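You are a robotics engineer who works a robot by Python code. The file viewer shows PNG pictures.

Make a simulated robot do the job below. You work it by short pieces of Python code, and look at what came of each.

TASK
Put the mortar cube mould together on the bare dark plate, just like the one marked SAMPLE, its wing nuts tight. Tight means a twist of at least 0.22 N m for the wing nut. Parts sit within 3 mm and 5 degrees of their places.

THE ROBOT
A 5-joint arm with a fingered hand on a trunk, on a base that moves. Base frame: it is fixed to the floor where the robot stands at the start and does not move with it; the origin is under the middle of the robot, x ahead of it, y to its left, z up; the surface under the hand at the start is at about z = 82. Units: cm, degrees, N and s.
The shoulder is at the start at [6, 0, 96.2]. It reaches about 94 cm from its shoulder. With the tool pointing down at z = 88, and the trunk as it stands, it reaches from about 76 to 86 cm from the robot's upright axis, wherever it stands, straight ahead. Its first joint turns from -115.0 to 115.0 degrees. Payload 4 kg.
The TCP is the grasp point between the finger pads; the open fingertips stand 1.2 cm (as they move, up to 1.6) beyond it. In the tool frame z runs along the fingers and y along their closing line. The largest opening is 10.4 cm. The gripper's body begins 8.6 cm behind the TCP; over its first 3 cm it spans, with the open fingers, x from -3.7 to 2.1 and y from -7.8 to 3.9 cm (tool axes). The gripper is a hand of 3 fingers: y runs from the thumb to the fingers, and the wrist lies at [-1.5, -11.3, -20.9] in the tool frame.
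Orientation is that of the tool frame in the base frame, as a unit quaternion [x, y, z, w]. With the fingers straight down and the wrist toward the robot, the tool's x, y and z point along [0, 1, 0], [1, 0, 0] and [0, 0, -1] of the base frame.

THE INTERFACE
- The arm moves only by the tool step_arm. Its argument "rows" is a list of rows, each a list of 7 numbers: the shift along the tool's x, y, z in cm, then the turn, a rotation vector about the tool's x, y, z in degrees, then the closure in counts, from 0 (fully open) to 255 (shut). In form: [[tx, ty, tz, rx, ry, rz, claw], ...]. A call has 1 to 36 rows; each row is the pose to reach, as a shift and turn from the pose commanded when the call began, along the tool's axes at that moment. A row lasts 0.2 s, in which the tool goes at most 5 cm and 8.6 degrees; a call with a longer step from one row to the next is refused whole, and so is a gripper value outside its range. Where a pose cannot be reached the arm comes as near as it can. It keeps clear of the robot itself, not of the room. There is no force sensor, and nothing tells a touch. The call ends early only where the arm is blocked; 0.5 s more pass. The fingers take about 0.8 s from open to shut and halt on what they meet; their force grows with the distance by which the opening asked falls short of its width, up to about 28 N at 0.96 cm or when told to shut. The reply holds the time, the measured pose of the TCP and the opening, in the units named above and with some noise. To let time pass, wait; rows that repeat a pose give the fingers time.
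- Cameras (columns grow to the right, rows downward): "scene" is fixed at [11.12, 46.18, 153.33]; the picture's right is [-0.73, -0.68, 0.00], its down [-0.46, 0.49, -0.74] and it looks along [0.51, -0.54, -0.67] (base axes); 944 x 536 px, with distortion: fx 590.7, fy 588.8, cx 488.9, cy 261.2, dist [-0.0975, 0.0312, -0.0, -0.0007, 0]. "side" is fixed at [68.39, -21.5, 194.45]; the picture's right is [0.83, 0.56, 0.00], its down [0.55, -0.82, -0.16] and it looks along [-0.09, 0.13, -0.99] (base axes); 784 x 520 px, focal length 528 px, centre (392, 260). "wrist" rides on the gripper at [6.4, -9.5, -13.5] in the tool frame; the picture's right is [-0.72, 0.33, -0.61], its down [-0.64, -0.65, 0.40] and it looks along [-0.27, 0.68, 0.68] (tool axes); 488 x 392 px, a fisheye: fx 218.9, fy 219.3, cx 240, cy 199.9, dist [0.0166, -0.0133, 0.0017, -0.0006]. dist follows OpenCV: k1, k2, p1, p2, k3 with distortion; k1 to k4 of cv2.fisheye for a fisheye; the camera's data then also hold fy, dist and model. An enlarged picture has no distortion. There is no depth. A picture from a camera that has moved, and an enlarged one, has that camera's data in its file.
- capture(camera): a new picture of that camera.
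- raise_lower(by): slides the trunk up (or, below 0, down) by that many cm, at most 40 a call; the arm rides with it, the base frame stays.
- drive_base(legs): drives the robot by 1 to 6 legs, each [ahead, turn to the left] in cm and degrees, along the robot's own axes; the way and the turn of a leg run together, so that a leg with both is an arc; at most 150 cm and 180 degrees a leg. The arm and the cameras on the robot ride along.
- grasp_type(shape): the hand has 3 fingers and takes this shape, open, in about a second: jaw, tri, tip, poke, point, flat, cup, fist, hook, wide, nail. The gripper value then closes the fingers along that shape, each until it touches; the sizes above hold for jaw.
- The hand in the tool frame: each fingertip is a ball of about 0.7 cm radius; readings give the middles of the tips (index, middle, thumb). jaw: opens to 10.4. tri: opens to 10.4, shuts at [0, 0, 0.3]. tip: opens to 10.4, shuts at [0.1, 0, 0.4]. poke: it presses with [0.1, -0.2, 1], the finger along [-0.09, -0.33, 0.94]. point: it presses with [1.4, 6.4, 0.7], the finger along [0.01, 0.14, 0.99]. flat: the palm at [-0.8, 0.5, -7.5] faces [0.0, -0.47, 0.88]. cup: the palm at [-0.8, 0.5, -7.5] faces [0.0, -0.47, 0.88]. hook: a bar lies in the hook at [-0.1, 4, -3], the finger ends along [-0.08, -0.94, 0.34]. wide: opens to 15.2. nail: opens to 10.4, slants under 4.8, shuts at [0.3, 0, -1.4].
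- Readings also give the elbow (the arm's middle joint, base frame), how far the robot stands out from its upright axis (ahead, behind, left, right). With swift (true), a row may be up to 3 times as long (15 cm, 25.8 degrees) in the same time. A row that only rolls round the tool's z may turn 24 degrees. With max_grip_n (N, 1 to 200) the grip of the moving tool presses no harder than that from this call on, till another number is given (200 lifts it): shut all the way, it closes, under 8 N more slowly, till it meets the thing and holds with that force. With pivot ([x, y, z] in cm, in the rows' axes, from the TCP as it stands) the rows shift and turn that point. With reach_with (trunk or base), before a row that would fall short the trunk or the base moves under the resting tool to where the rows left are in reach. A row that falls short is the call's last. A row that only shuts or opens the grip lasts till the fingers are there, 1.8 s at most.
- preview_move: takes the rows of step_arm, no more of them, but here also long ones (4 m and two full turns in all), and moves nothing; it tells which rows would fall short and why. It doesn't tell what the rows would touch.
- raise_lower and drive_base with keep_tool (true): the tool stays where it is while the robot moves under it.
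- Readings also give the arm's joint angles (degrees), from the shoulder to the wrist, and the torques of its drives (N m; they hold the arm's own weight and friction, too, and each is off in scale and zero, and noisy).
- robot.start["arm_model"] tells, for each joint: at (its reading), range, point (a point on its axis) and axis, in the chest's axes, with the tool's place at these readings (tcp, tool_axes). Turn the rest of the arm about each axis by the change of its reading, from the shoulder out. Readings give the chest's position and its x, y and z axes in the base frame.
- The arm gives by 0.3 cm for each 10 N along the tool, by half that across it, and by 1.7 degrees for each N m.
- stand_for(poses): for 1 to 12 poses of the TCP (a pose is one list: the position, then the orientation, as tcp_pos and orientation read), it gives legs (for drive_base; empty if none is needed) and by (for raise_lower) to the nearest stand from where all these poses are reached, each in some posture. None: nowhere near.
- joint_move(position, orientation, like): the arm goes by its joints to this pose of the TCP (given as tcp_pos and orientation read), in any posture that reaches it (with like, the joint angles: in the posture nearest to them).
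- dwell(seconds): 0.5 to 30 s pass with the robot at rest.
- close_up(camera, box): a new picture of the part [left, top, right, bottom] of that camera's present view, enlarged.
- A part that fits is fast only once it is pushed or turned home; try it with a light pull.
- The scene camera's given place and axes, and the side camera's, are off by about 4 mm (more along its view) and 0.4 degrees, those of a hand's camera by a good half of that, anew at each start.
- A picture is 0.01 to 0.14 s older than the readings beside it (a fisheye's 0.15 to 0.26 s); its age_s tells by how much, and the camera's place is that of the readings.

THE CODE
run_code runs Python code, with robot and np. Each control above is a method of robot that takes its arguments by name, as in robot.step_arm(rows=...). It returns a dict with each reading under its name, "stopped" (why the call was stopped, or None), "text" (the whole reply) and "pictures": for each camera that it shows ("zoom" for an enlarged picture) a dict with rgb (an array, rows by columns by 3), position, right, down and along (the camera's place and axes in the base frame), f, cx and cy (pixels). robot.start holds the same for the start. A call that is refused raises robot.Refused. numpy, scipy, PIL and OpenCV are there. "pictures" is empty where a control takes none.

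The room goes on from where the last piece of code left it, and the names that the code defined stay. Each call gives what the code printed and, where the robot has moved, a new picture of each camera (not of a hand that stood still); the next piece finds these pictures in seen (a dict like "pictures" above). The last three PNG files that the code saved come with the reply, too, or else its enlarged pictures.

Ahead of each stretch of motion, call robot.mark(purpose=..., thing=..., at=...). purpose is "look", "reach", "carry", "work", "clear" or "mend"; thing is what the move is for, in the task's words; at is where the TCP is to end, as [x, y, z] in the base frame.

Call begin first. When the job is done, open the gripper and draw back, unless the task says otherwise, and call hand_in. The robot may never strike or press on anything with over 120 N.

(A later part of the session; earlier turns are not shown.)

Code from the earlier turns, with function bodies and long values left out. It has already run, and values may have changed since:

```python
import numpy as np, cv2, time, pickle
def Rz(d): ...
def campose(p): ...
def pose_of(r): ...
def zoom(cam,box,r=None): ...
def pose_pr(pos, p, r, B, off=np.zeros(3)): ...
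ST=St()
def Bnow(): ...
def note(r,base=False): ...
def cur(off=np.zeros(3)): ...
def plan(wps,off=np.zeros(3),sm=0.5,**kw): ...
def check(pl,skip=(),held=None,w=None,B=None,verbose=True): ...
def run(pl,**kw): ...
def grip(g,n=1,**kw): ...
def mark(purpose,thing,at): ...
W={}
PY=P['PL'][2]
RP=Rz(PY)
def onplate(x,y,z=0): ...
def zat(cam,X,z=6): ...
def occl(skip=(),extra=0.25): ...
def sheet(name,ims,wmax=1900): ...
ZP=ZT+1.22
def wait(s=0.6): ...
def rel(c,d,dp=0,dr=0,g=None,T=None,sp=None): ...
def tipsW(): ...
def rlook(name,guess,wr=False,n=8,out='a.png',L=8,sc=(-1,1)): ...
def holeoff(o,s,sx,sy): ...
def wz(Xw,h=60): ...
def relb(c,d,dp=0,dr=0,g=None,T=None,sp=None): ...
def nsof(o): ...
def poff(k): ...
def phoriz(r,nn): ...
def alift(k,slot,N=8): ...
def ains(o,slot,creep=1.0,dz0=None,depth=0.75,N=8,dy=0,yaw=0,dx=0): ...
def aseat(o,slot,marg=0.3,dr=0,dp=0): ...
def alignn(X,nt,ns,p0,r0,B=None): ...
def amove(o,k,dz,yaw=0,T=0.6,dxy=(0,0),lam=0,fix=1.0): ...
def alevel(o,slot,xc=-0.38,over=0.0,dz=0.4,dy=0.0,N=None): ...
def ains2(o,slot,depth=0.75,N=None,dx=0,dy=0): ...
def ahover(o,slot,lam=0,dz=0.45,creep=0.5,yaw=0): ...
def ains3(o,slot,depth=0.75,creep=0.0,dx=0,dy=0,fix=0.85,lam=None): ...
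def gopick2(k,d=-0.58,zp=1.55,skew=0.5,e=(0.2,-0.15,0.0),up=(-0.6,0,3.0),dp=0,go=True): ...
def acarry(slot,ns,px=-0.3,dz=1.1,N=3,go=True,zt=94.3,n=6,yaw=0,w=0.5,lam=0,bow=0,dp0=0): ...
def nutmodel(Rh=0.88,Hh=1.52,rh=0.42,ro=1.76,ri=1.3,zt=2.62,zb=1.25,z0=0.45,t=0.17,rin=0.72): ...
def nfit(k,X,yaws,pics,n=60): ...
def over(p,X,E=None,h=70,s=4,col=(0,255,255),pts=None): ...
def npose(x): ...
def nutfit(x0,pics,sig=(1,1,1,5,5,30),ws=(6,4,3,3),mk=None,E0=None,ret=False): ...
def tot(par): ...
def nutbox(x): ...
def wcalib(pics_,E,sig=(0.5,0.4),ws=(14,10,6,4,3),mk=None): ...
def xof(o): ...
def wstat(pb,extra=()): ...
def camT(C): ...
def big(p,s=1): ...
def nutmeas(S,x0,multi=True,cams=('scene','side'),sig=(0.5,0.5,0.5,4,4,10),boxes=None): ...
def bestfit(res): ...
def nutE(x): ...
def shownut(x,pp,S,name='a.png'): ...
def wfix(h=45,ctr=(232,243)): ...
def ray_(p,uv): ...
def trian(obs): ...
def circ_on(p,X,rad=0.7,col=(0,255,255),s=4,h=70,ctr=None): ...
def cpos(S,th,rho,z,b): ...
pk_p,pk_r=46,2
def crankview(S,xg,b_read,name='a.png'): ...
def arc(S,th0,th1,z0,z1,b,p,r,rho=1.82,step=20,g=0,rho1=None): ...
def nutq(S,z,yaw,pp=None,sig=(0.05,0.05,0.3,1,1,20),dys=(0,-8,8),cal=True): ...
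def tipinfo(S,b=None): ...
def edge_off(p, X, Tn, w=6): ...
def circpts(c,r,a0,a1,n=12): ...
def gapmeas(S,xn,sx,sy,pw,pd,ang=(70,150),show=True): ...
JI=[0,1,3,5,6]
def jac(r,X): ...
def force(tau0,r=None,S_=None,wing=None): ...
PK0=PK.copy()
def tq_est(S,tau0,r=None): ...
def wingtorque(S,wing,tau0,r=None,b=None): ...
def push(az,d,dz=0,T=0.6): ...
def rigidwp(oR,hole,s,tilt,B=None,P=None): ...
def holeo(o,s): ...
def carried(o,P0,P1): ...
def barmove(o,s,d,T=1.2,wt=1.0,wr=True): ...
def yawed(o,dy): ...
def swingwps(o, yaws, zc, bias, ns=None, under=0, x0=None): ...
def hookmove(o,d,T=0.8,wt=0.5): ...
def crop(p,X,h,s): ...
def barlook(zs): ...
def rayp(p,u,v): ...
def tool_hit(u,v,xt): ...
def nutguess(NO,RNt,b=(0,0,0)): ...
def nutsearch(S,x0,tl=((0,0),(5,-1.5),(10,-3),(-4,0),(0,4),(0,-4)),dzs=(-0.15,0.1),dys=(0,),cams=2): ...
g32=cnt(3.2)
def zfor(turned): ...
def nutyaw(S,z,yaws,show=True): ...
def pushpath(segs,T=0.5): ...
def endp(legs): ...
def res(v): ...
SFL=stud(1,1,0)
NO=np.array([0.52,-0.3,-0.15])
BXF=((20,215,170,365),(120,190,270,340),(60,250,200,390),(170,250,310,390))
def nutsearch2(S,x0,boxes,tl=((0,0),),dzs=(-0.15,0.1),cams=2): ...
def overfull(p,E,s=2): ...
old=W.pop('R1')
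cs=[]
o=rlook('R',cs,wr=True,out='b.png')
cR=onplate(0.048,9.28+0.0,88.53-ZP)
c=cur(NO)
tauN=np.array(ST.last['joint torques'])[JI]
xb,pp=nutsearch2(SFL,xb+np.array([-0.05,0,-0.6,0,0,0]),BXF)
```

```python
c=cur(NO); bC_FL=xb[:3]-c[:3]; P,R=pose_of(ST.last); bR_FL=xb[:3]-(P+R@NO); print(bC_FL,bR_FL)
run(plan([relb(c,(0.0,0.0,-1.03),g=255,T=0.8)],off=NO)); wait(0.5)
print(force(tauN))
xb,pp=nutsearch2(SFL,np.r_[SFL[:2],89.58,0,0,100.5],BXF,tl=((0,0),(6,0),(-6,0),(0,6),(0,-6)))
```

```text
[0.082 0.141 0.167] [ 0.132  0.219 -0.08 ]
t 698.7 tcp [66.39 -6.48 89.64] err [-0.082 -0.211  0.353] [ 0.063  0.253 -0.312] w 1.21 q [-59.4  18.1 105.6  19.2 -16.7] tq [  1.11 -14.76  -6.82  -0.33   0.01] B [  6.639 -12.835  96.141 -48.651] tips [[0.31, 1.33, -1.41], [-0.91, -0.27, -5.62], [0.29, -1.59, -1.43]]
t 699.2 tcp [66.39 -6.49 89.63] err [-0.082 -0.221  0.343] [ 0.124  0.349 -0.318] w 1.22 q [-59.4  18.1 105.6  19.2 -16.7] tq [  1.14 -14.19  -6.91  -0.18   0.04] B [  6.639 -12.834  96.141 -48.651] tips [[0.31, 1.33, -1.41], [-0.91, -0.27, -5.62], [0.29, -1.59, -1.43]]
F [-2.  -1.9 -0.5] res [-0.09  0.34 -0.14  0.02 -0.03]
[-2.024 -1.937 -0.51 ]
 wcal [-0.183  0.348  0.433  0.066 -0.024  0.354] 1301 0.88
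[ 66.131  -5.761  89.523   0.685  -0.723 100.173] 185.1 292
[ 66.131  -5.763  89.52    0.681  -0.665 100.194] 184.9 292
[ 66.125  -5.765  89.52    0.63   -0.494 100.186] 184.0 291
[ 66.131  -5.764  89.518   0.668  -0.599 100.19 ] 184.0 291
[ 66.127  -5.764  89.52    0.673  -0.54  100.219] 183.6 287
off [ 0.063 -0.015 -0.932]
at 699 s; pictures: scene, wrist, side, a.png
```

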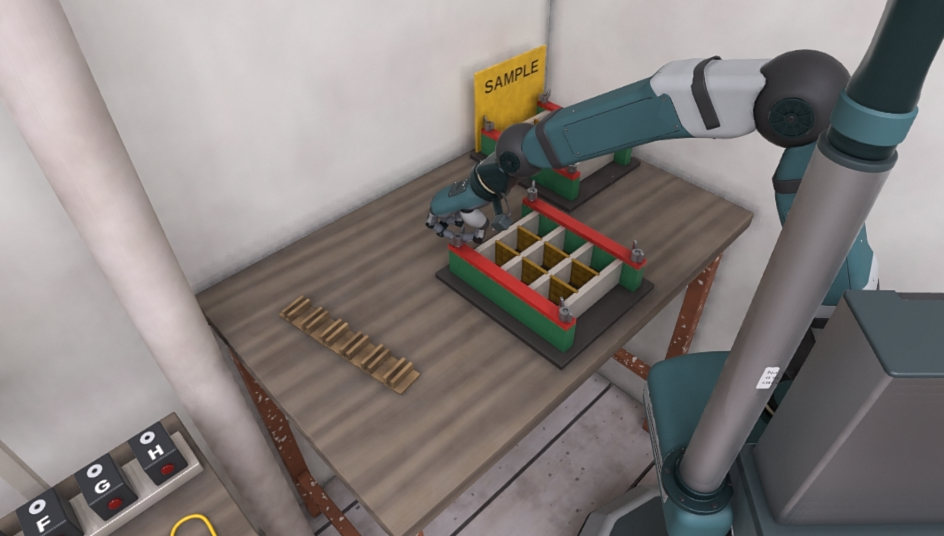

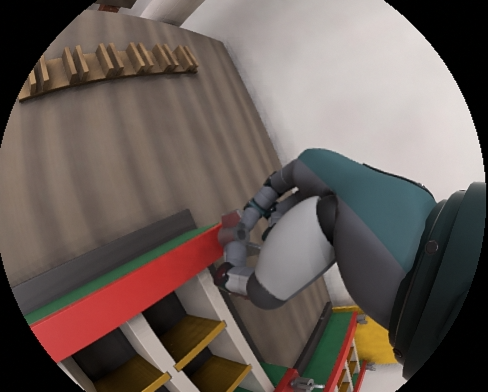

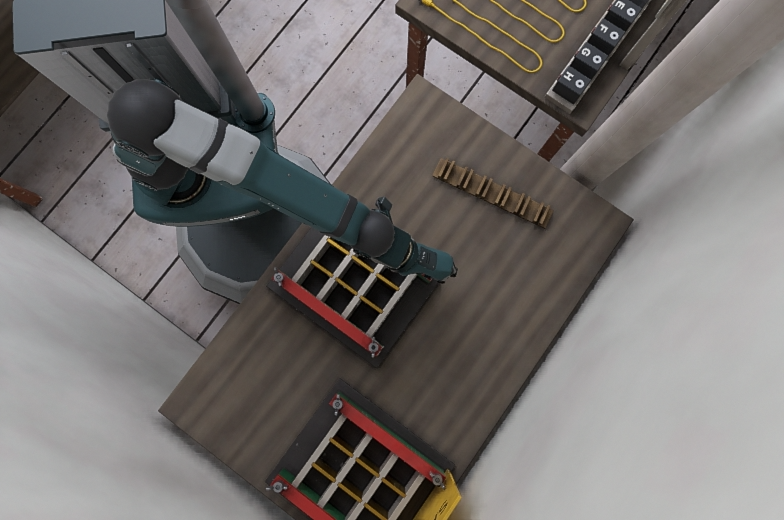

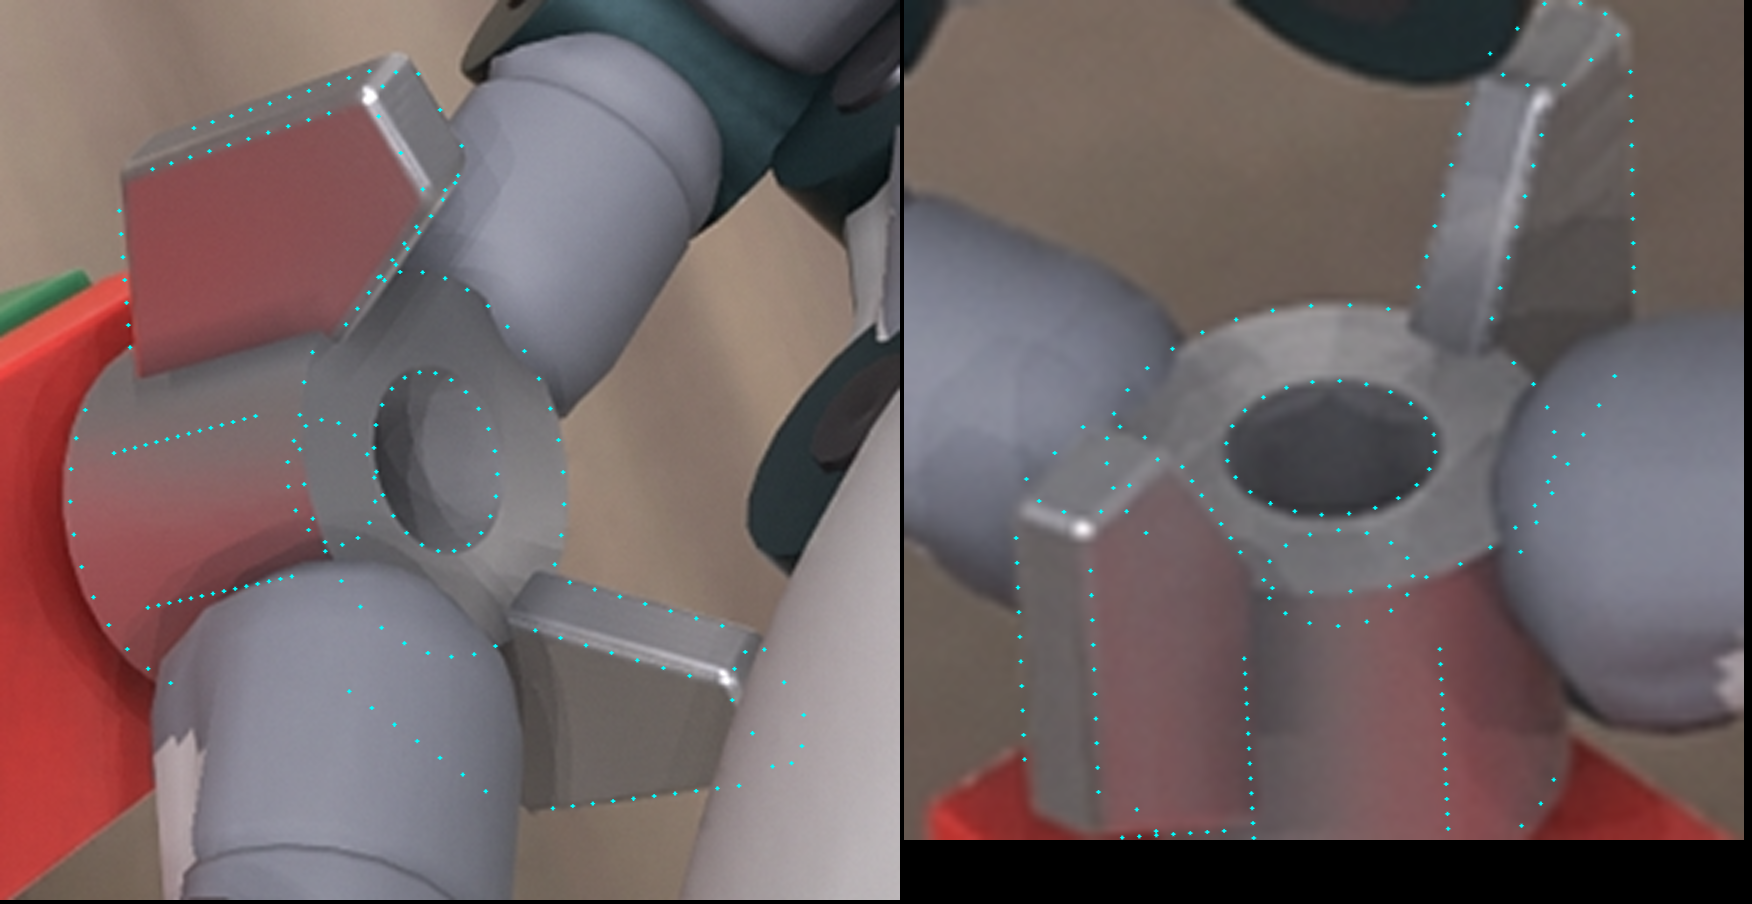

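```python
bC=np.array([0.0,0.05,0.12]); bR=np.array([0.1,0.15,-0.13])
th0=162
mark('clear','wing nut on the far left stud',[SFL[0]-1.6,SFL[1]+0.5,96])
grip(g32,1)
c=cur()
hp=pose_pr(cpos(SFL,th0,1.85,95.6,bC),pk_p,pk_r,Bnow(),PK0)[0]
pl=plan([rel(c,(0,0,2.8),g=g32,sp=0.7),[hp[0],hp[1],hp[2],pk_p,pk_r,g32]])
check(pl,skip=('sFL',))
run(pl)
mark('reach','wing nut on the far left stud',cpos(SFL,th0,1.74,91.3,bC))
r=robot.grasp_type(shape='poke'); note(r); ST.g=0
wait(0.5)
t=tipsW()
psn=zat('scene',SFL+[0,0,3]); psd=zat('side',t[0])
r_=nutfit(np.r_[SFL[:2],89.55,0,0,100.2],[psn],sig=(0.02,0.02,0.2,1,1,8),ret=True); print(r_)
P,R=pose_of(ST.last); T0=P+R@PK0
sheet('a.png',[circ_on(psn,T0+bR,0.75,(0,255,255),5,80),circ_on(psd,T0+bR,0.75,(0,255,255),5,80)])
```

```text
t 700.5 tcp [66.34 -6.53 89.64] err [-0.132 -0.261  0.353] [ 0.124  0.349 -0.318] w 3.18 q [-59.4  18.1 105.6  19.2 -16.7] tq [  0.49 -14.77  -7.82  -0.57   0.08] B [  6.639 -12.834  96.141 -48.651] tips [[0.33, 2.35, -1.41], [-0.85, -0.37, -4.76], [0.14, -2.4, -1.51]]
rows 7 joint margin 25.2 q_end [-59.414   7.206 113.148  13.652   2.   ] hand [(1.52, 'R1', 0), (2.52, 'WB', 0), (2.56, 'G1', 0), (4.8, 'aFL', 0), (6.77, 'WD', 2)] held []
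t 702.4 tcp [64.28 -5.46 96.17] err [-0.018  0.017  0.37 ] [-0.167  0.474 -0.155] w 3.14 q [-59.4   7.2 112.4  14.8   2.1] tq [  0.79 -11.53  -8.06  -0.86   0.13] B [  6.638 -12.834  96.141 -48.651] tips [[0.33, 2.35, -1.41], [-0.88, -0.41, -4.68], [0.14, -2.4, -1.51]]
t 704.5 tcp [64.31 -5.48 96.16] err [ 0.012 -0.003  0.36 ] [-0.167  0.474 -0.155] w 0.0 q [-59.3   7.3 112.4  14.8   2. ] tq [  0.52 -11.99  -8.14  -0.81   0.13] B [  6.639 -12.833  96.141 -48.651] tips [[0.34, -0.07, 0.31], [-0.93, -0.4, -4.65], [0.61, -0.3, -4.07]]
(array([ 66.075,  -5.739,  89.565,  -0.03 ,  -0.673, 100.462]), np.float64(116.34235429962503), 146)
at 705 s; pictures: scene, wrist, side, a.png
```

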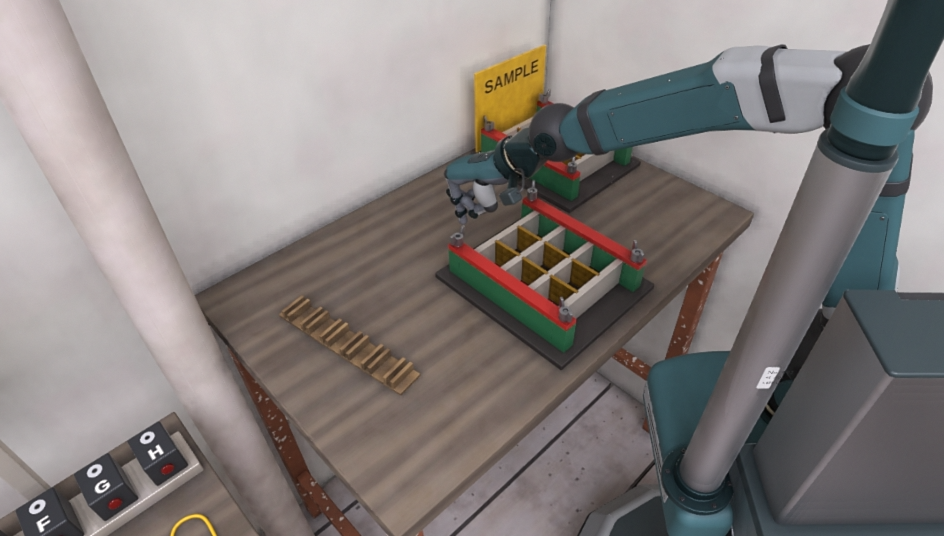

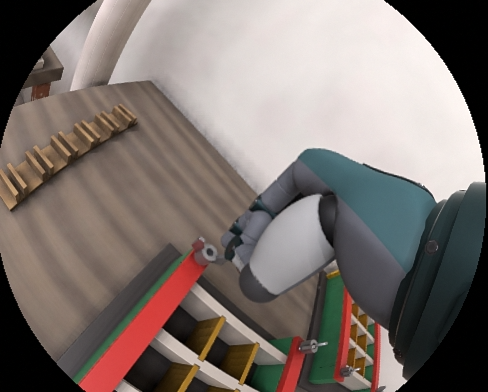

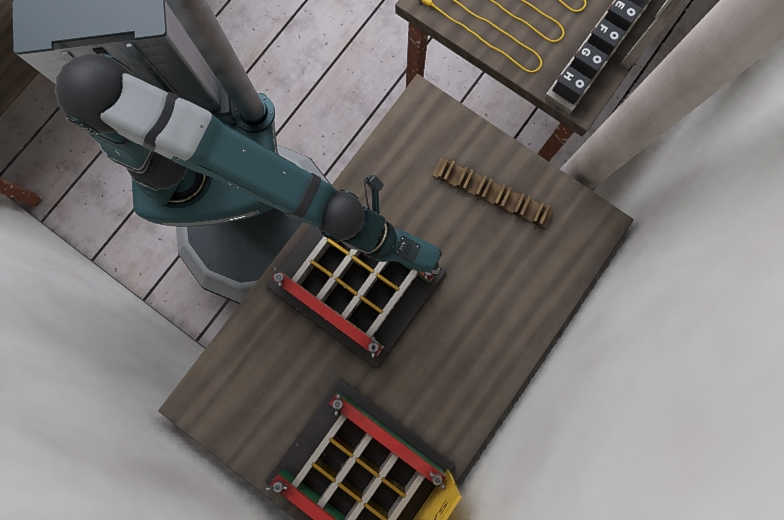

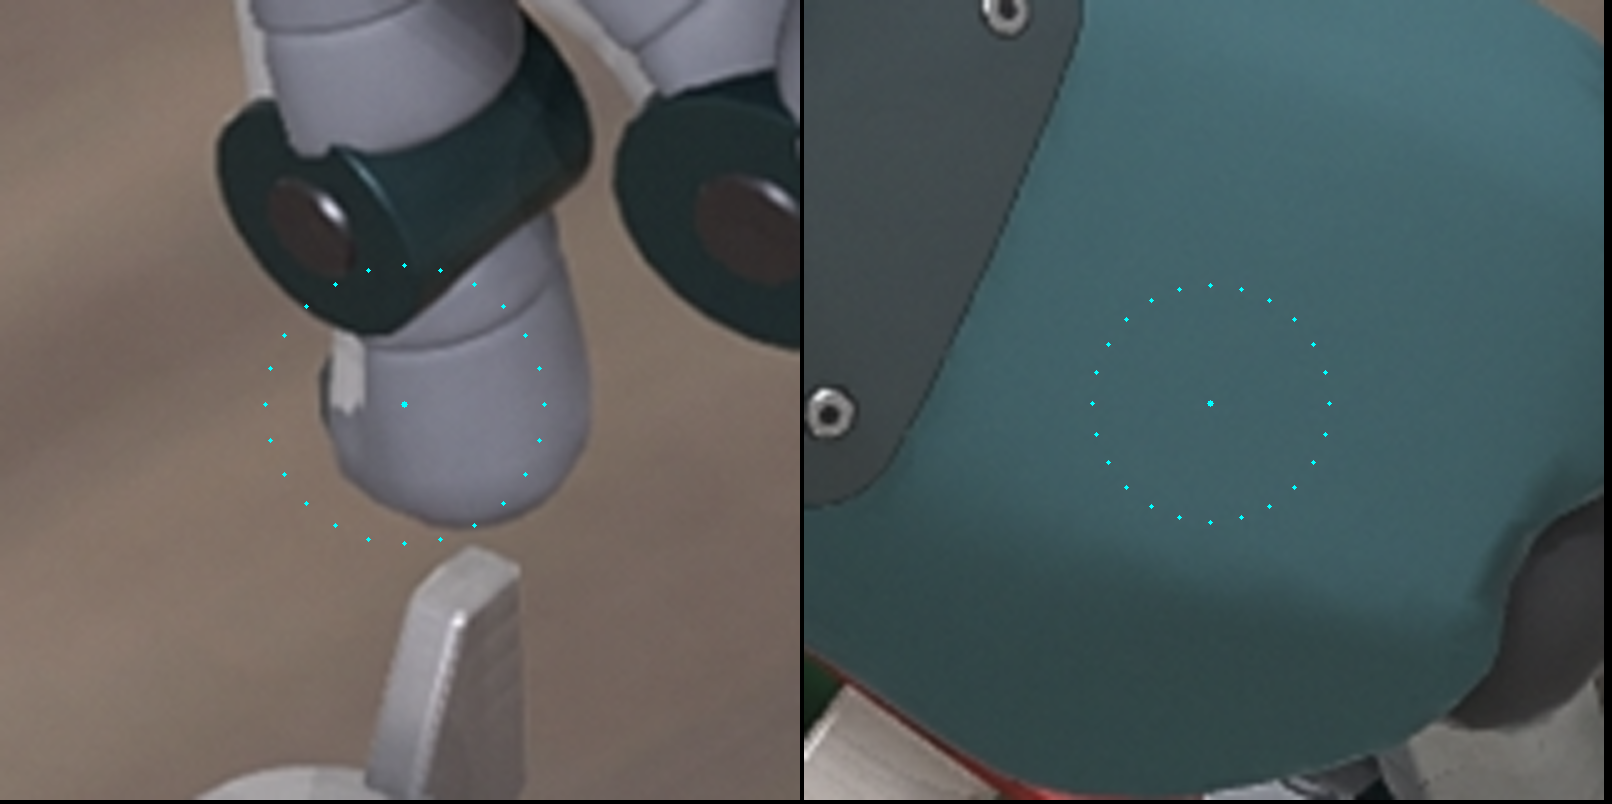

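```python
pb=[zoom('wrist',b,ST.last) for b in ((60,250,200,390),(120,220,270,370),(170,250,310,390),(230,260,360,390))]
wstat(pb[0],extra=pb[1:])
pw=wz(T0,30)
Xg=T0+np.array([-0.12,-0.05,-0.1])
sheet('a.png',[circ_on(pw,Xg,0.72,(0,255,255),3,150),circ_on(psn,Xg,0.72,(0,255,255),5,80)])
print(campose(pw)[0], (Xg-campose(pw)[0])/np.linalg.norm(Xg-campose(pw)[0]), campose(pw)[1])
```

```text
wcal [-0.196  0.283  0.28  -0.072  0.06   0.217] 1623 0.87
[ 52.438  -1.386 107.941] [ 0.676 -0.224 -0.702] [[ 0.344 -0.691  0.636]
 [-0.48  -0.712 -0.513]
 [ 0.807 -0.128 -0.576]]
at 705 s; pictures: a.png
```

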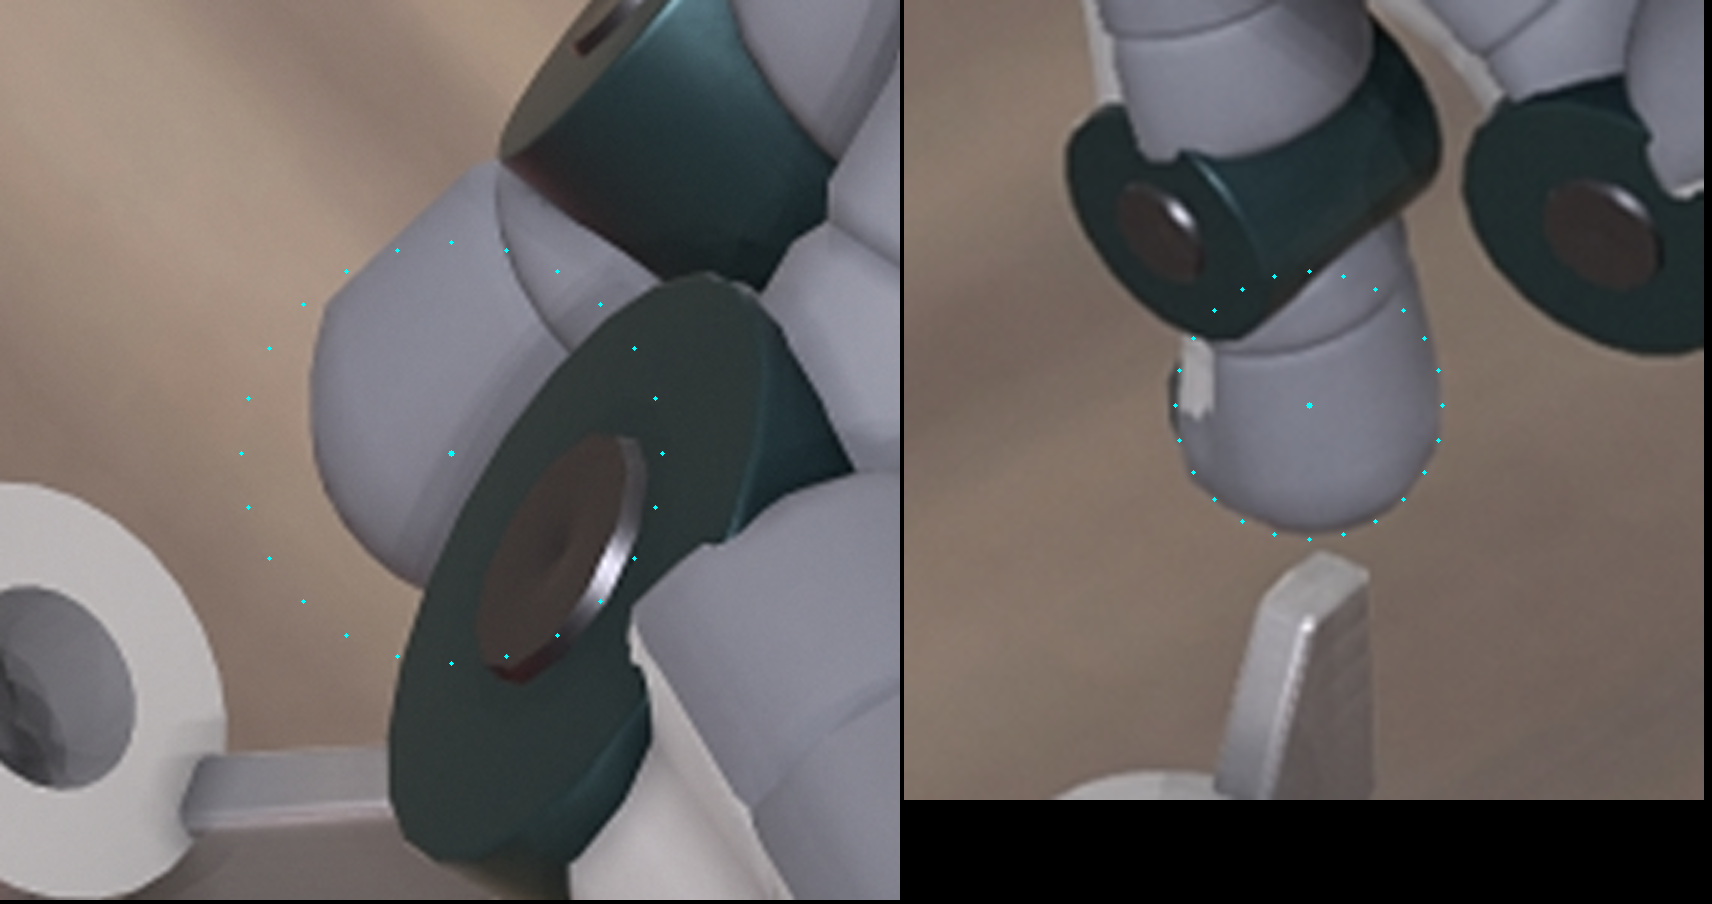

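```python
bR=np.array([0.05,-0.14,-0.2]); bC=np.array([0.0,-0.18,0.13])
p0=cpos(SFL,th0,1.85,91.3,bC)
pl=plan([[p0[0],p0[1],p0[2],pk_p,pk_r,0,0.6]],off=PK0)
run(pl)
tau0=np.array(ST.last['joint torques'])[JI]; print(tau0)
xg=np.r_[SFL[:2],89.56,0,0,100.4]
crankview(SFL,xg,bR)
```

```text
t 705.8 tcp [64.4  -5.33 91.83] err [ 0.101 -0.083  0.34 ] [ 0.141  0.661 -0.361] w 0.0 q [-59.6  10.6 115.9   8.    2.2] tq [  0.77 -12.7   -7.47  -0.91   0.07] B [  6.639 -12.833  96.141 -48.651] tips [[0.32, -0.1, 0.21], [-0.93, -0.4, -4.65], [0.61, -0.3, -4.07]]
[  0.77 -12.7   -7.47  -0.91   0.07]
tip rho 1.83 th 161 z 91.42
at 706 s; pictures: scene, wrist, side, a.png
```

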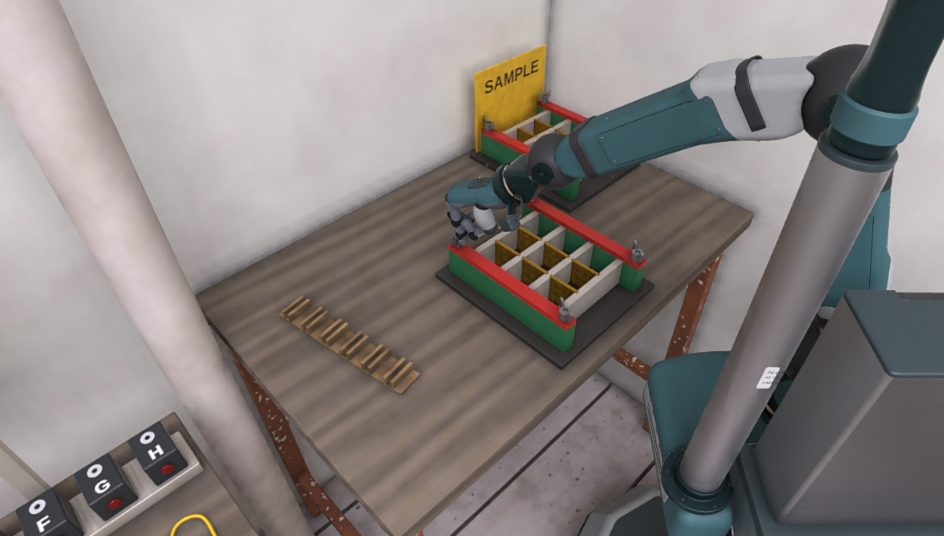

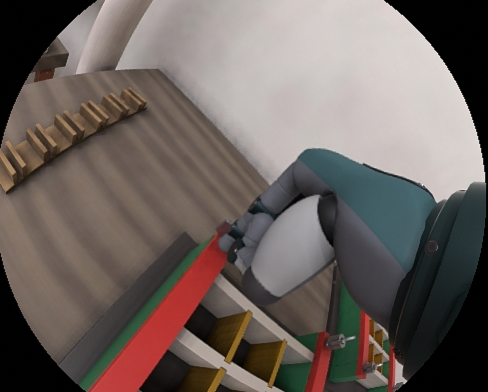

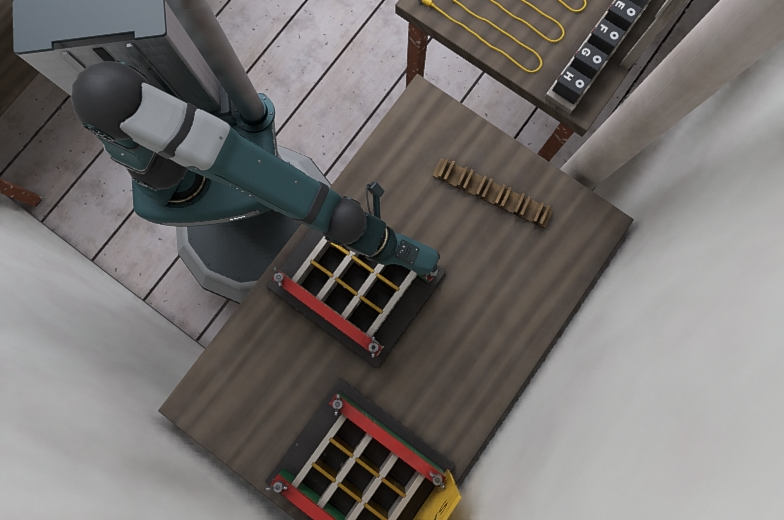

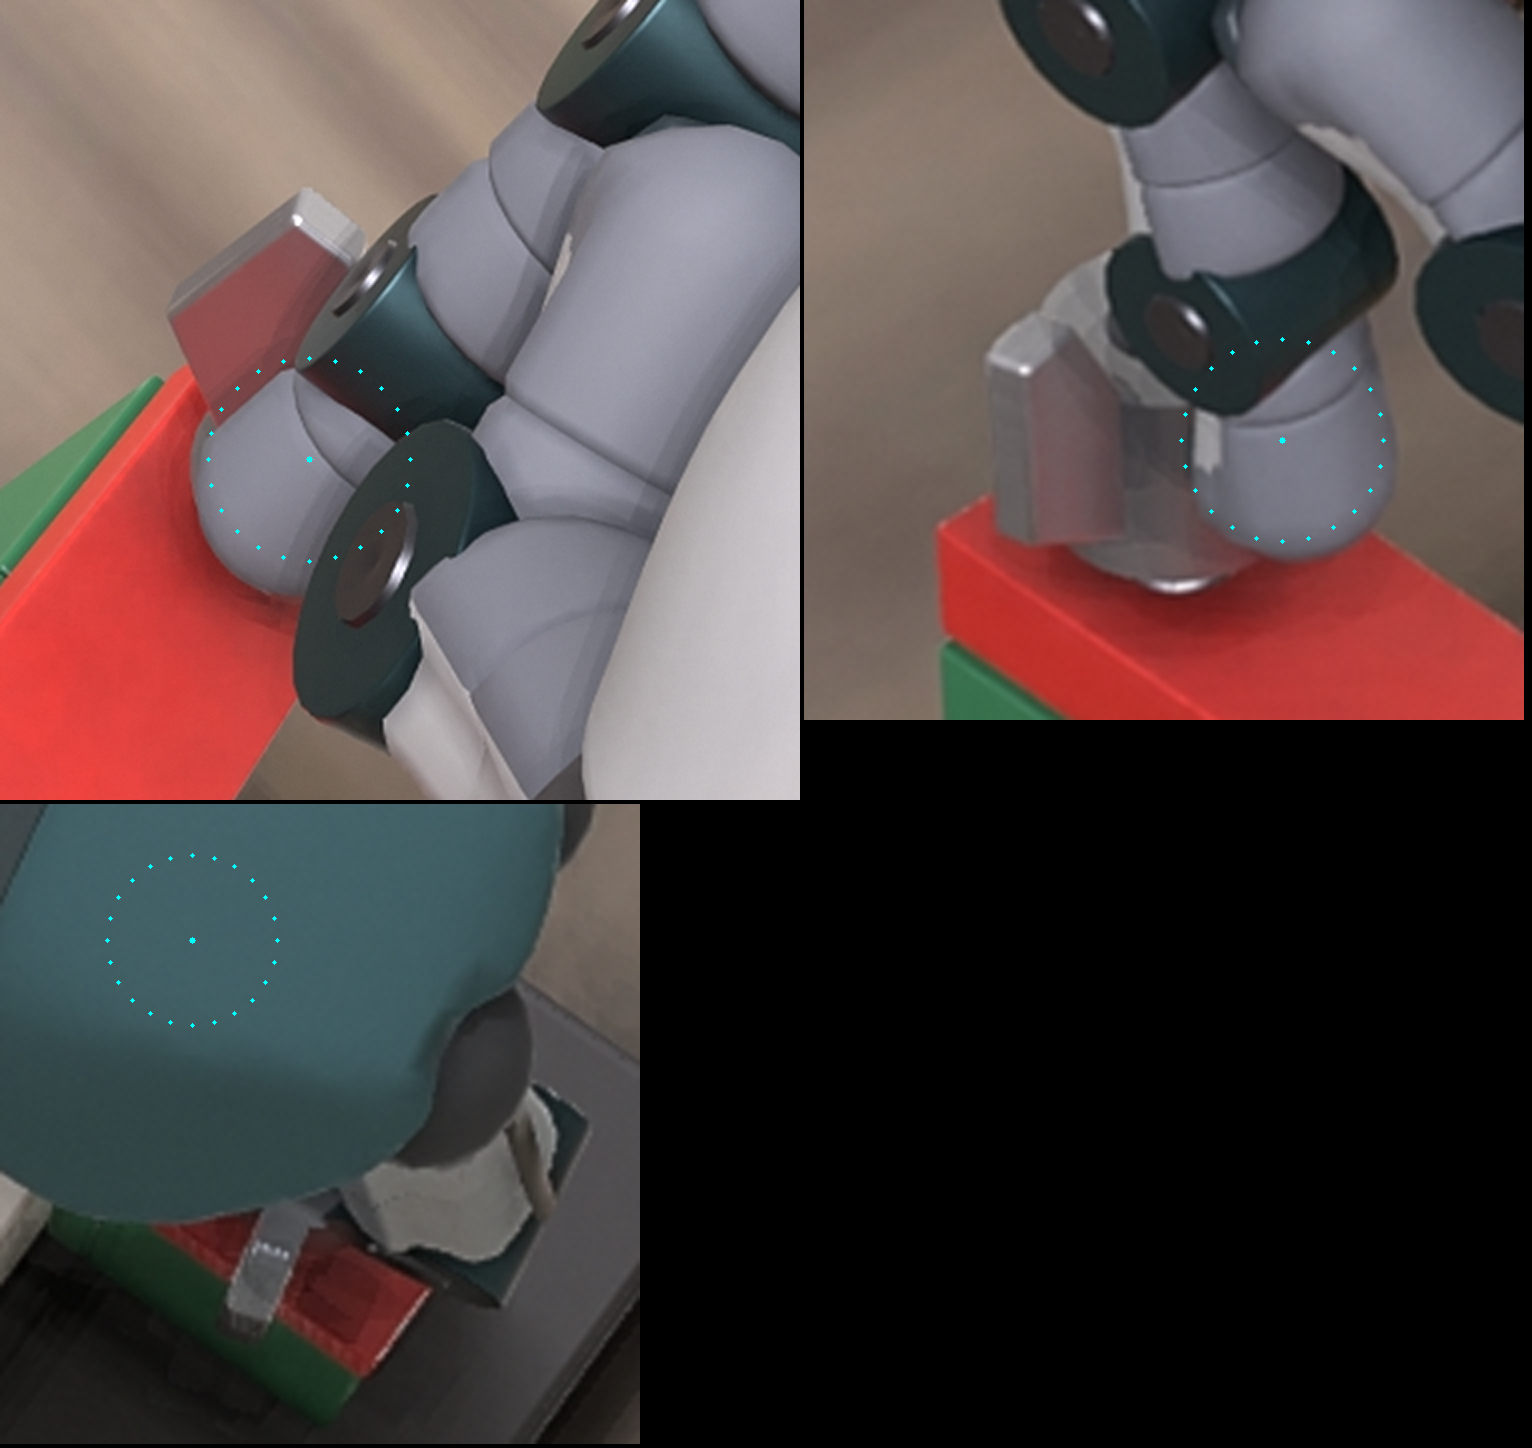

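```python
mark('work','wing nut on the far left stud',cpos(SFL,th0-720,1.74,91.05,bC))
TH=th0
pl=arc(SFL,TH,TH-720,91.28,zfor(680),bC,pk_p,pk_r,1.76,step=20)
run(pl); TH-=720
tipinfo(SFL); force(tau0,S_=SFL)
def nutyaw2(S,z,yaws,boxes=((60,250,200,390),(120,220,270,370),(170,250,310,390),(230,260,360,390)),show=True):
    res,pp=nutmeas(S-[0,0,0.3],np.r_[S[:2],z,0,0,yaws[0]],multi=False,sig=(0.03,0.03,0.1,0.5,0.5,8),boxes=boxes)
    rs=[]; mk=occl()
    for y in yaws:
        for m in (mk,None):
            try: rs.append(nutfit(np.r_[S[0],S[1],z,0,0,y],pp,sig=(0.03,0.03,0.08,0.5,0.5,8),mk=m,ret=True))
            except Exception as e: pass
    rs.sort(key=lambda r:-r[1])
    for r_ in rs[:4]: print('  ',np.round(r_[0],3),round(r_[1],1),r_[2])
    if show: shownut(rs[0][0],pp[:2],S-[0,0,0.7],'a.png')
    return rs[0][0],pp
x,pp=nutyaw2(SFL,89.33,[125,135,145])
```

```text
t 713.5 tcp [64.26 -5.36 91.6 ] err [-0.124 -0.085  0.366] [ 0.067  0.574 -0.324] w 0.0 q [-59.5  10.9 116.    7.7   2.2] tq [ -0.76 -13.1   -8.44  -1.17   0.19] B [  6.639 -12.834  96.141 -48.65 ] tips [[0.32, -0.31, 0.24], [-0.93, -0.4, -4.65], [0.61, -0.3, -4.07]]
tip rho 2.14 th 166 z 91.13 defl [ 0.08 -0.31 -0.09]
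F [0.  2.8 1.3] res [-0.06  0.36 -0.17  0.03 -0.01] Ft 2.7 Fr 0.6  T~0.058
 wcal [-0.193  0.239  0.401 -0.068  0.043  0.41 ] 1248 0.89
   [ 66.027  -5.752  89.288   0.311   0.991 135.397] 122.2 221
   [ 65.884  -5.743  89.363  -0.762   5.65  146.825] 103.1 216
   [ 66.138  -5.808  89.197  -1.274   0.452 124.66 ] 98.1 244
   [ 66.063  -5.757  89.279   0.163   0.487 134.178] 43.9 69
at 713 s; pictures: scene, wrist, side, a.png
```

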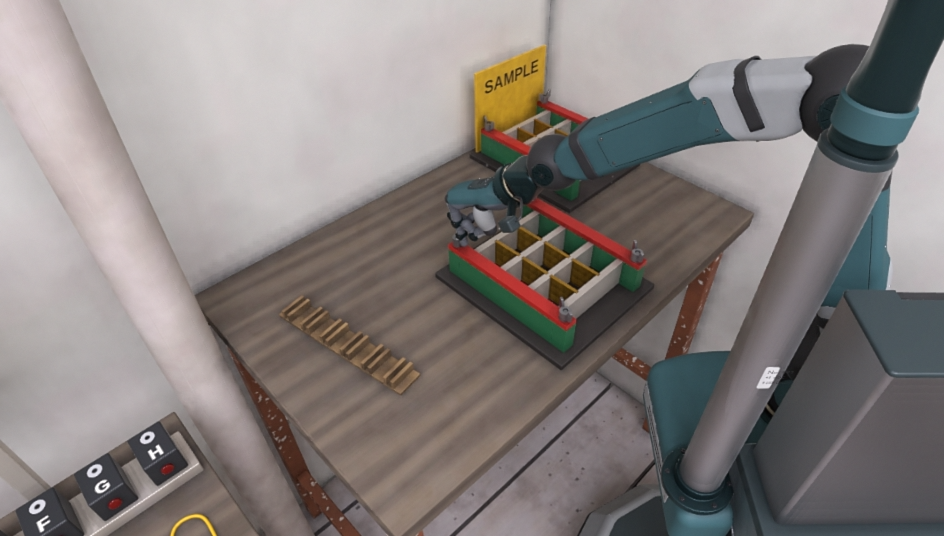

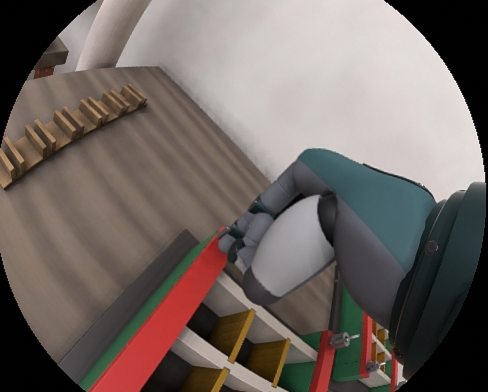

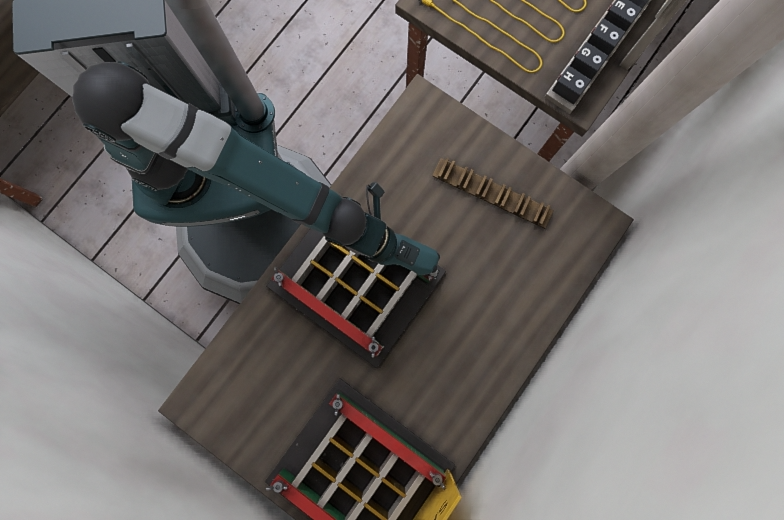

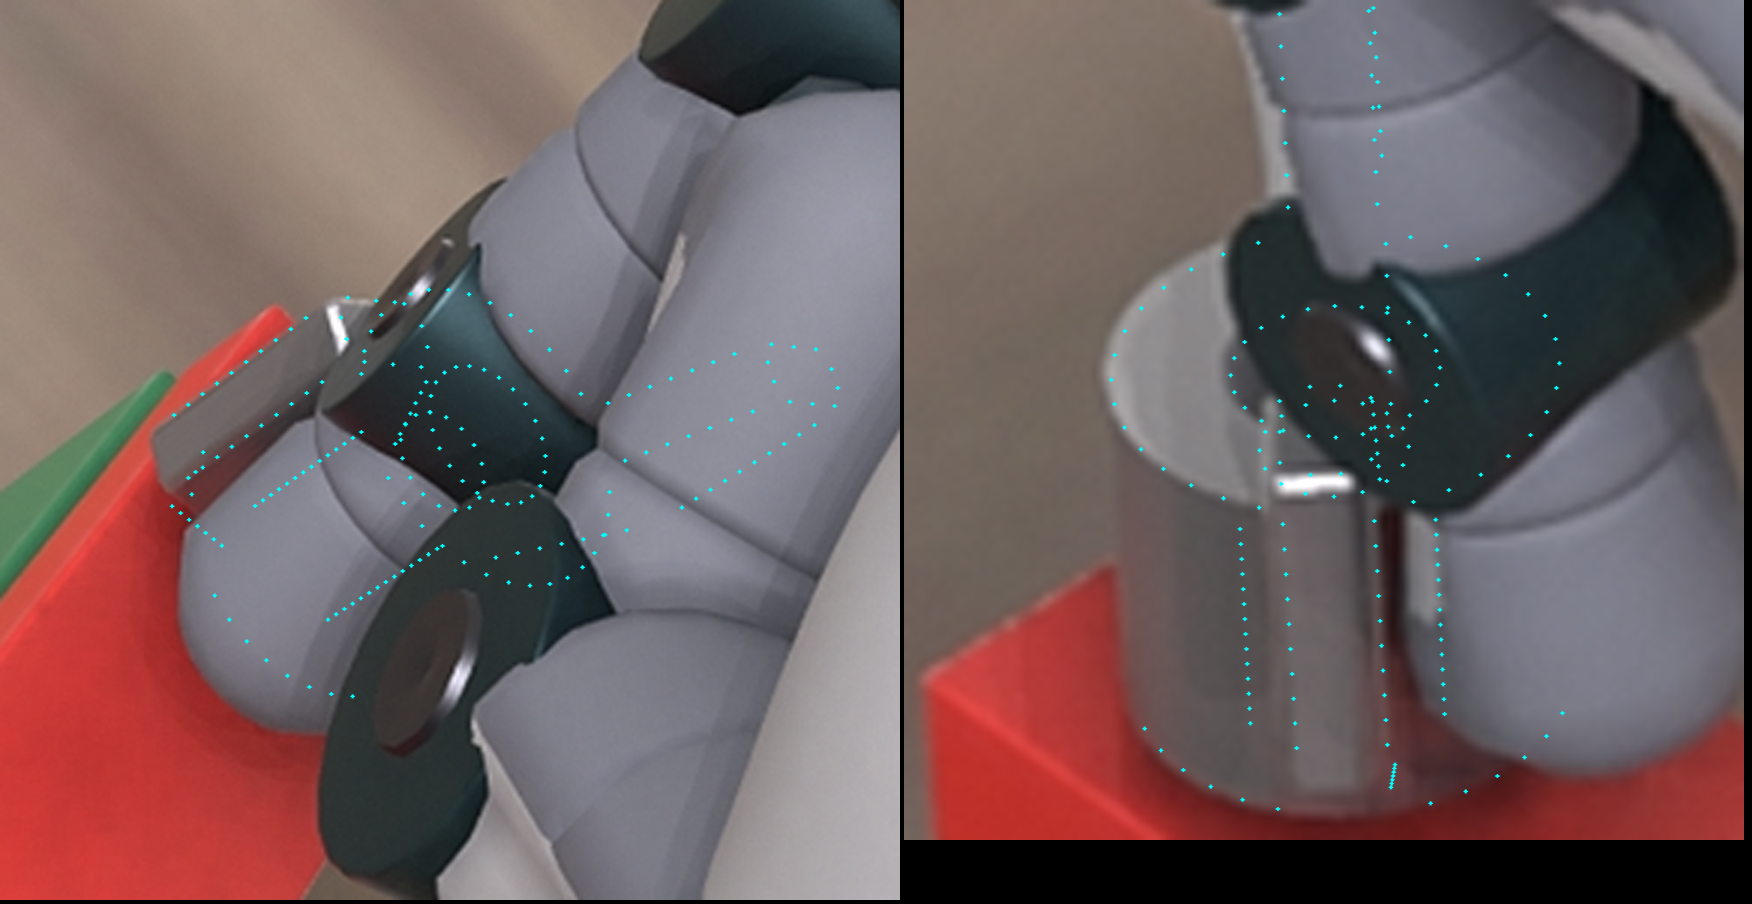

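```python
pl=arc(SFL,TH,TH-720,zfor(680),zfor(1400),bC,pk_p,pk_r,1.72,step=20)+arc(SFL,TH-720,TH-810,zfor(1400),90.74,bC,pk_p,pk_r,1.72,step=15)
run(pl); TH-=810
print(TH%360)
tipinfo(SFL); force(tau0,S_=SFL)
x,pp=nutyaw2(SFL,89.05,[45,55,65,35])
wingtorque(SFL,x[5],tau0)
```

```text
t 722.9 tcp [66.27 -4.19 91.26] err [-0.323 -0.007  0.33 ] [-0.076  0.463 -0.09 ] w 0.0 q [-60.3  14.5 111.7   8.4   2.1] tq [  1.47 -14.38 -10.35  -2.33   0.12] B [  6.634 -12.834  96.142 -48.649] tips [[0.28, -0.37, 0.23], [-0.93, -0.4, -4.65], [0.7, -0.35, -4.05]]
72
tip rho 1.64 th 94 z 90.78 defl [ 0.04 -0.37 -0.1 ]
F [6.  0.1 1.9] res [-0.06 -0.31  0.13 -0.03 -0.01] Ft 6.0 Fr -0.4  T~0.098
 wcal [-0.142  0.37   0.314 -0.041  0.129  0.176] 1003 0.92
   [66.09  -5.744 89.013  0.362 -0.028 55.735] 132.7 237
   [66.068 -5.743 89.046  0.184 -0.048 56.811] 128.7 241
   [66.08  -5.75  89.004  0.335  0.502 44.66 ] 120.8 228
   [66.044 -5.709 89.045  2.33   0.617 35.605] 97.0 218
F [6.  0.1 1.9] Fn 4.9 Fu 3.4 u 1.29 back 1.03 z 90.78  T 0.069 res [-0.06 -0.31  0.13 -0.03 -0.01]
at 723 s; pictures: scene, wrist, side, a.png
```

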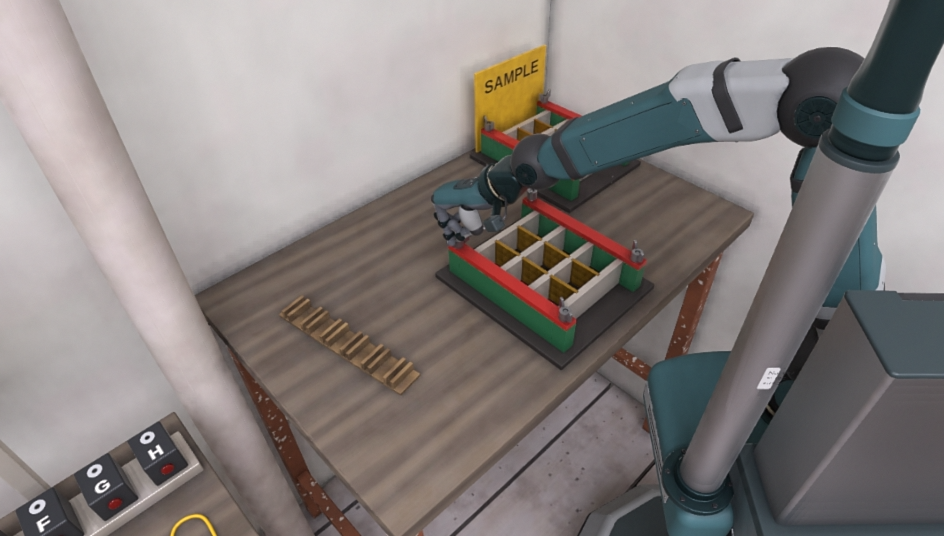

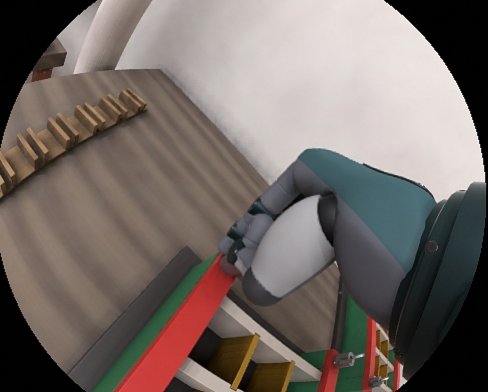

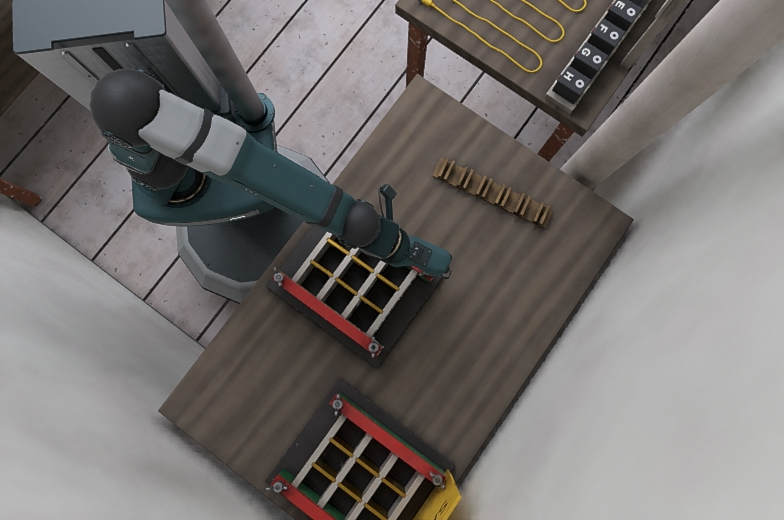

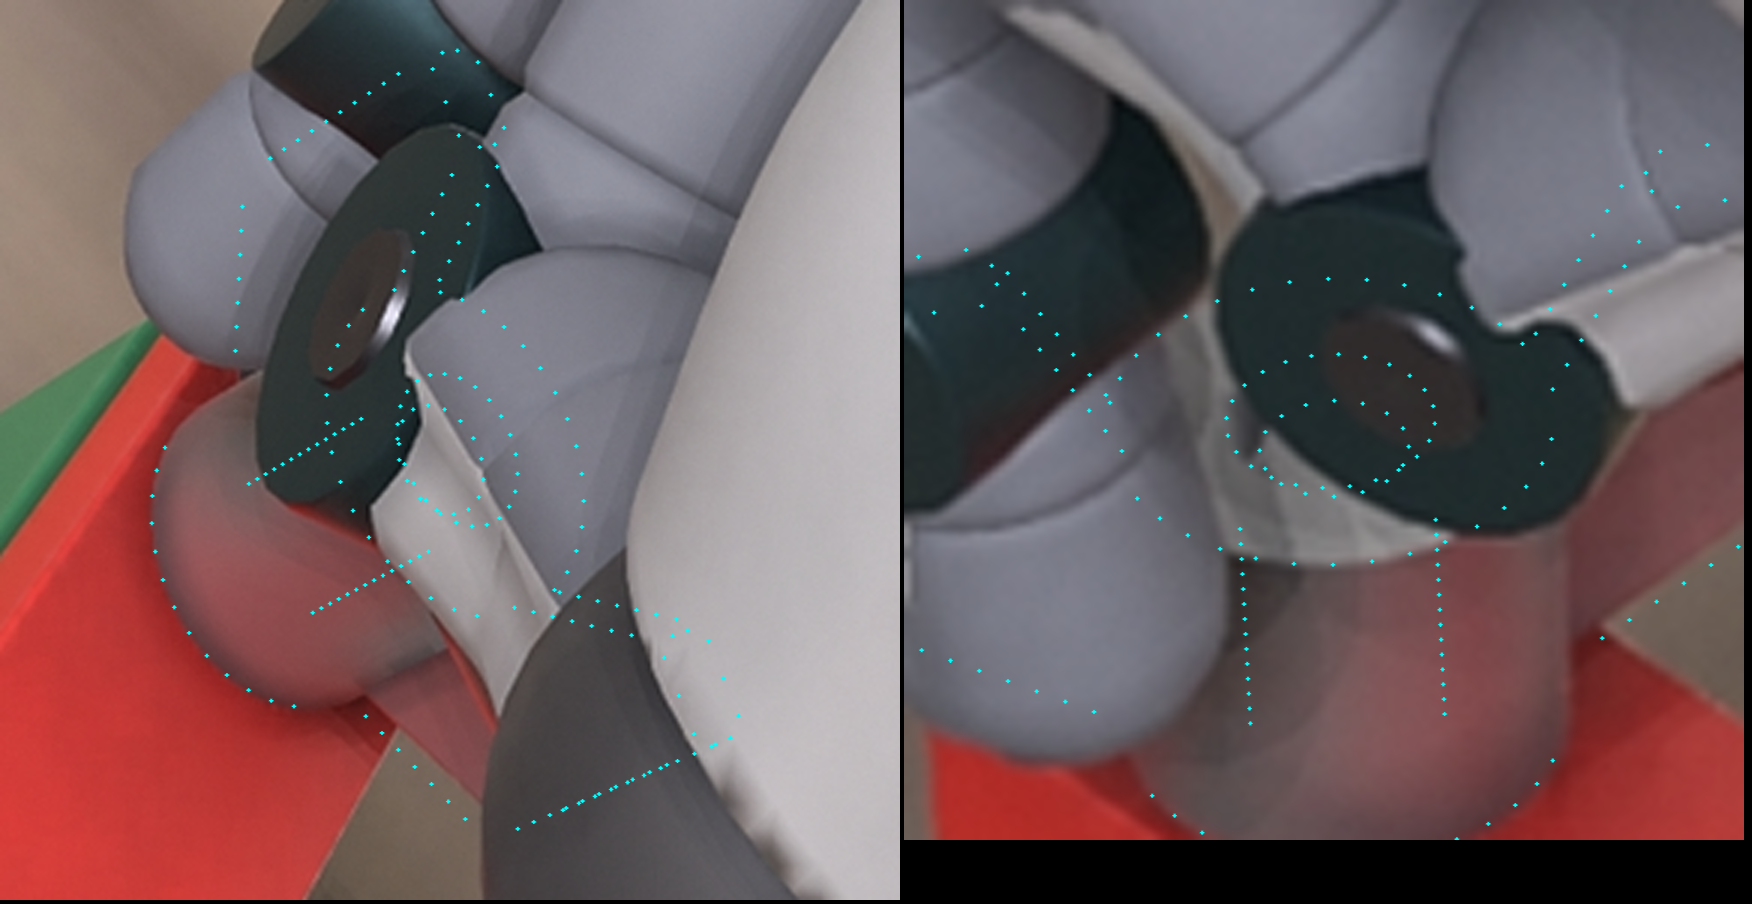

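```python
pushpath([(-18,0.6),(-36,0.6)],0.4)
tipinfo(SFL)
x,pp=nutyaw2(SFL,89.04,[25,35,45,15])
wingtorque(SFL,x[5],tau0)
```

```text
t 724.9 tcp [67.14 -4.56 91.27] err [-0.505  0.161  0.34 ] [-0.132  0.88  -0.095] w 0.0 q [-59.6  15.8 109.7   9.3   2.2] tq [  7.39 -13.82 -10.06  -2.33  -0.24] B [  6.63  -12.834  96.144 -48.648] tips [[0.23, -0.2, 0.21], [-0.93, -0.4, -4.65], [0.6, -0.29, -4.1]]
tip rho 1.55 th 54 z 90.84 defl [-0.01 -0.2  -0.12]
 wcal [-0.047  0.396  0.312 -0.078  0.107  0.23 ] 969 0.92
   [66.155 -5.841 88.874  0.182  0.945 27.255] 168.4 283
   [66.156 -5.845 88.875  0.074  0.893 27.141] 168.2 281
   [66.121 -5.814 88.904  0.154  1.475 39.477] 143.8 242
   [66.042 -5.746 89.022  0.018  0.888 17.262] 143.0 257
F [ 8.7 -9.6  0.7] Fn 12.5 Fu 3.3 u 1.39 back 0.69 z 90.84  T 0.180 res [ 0.08 -0.38  0.18 -0.03  0.01]
at 725 s; pictures: scene, wrist, side, a.png
```

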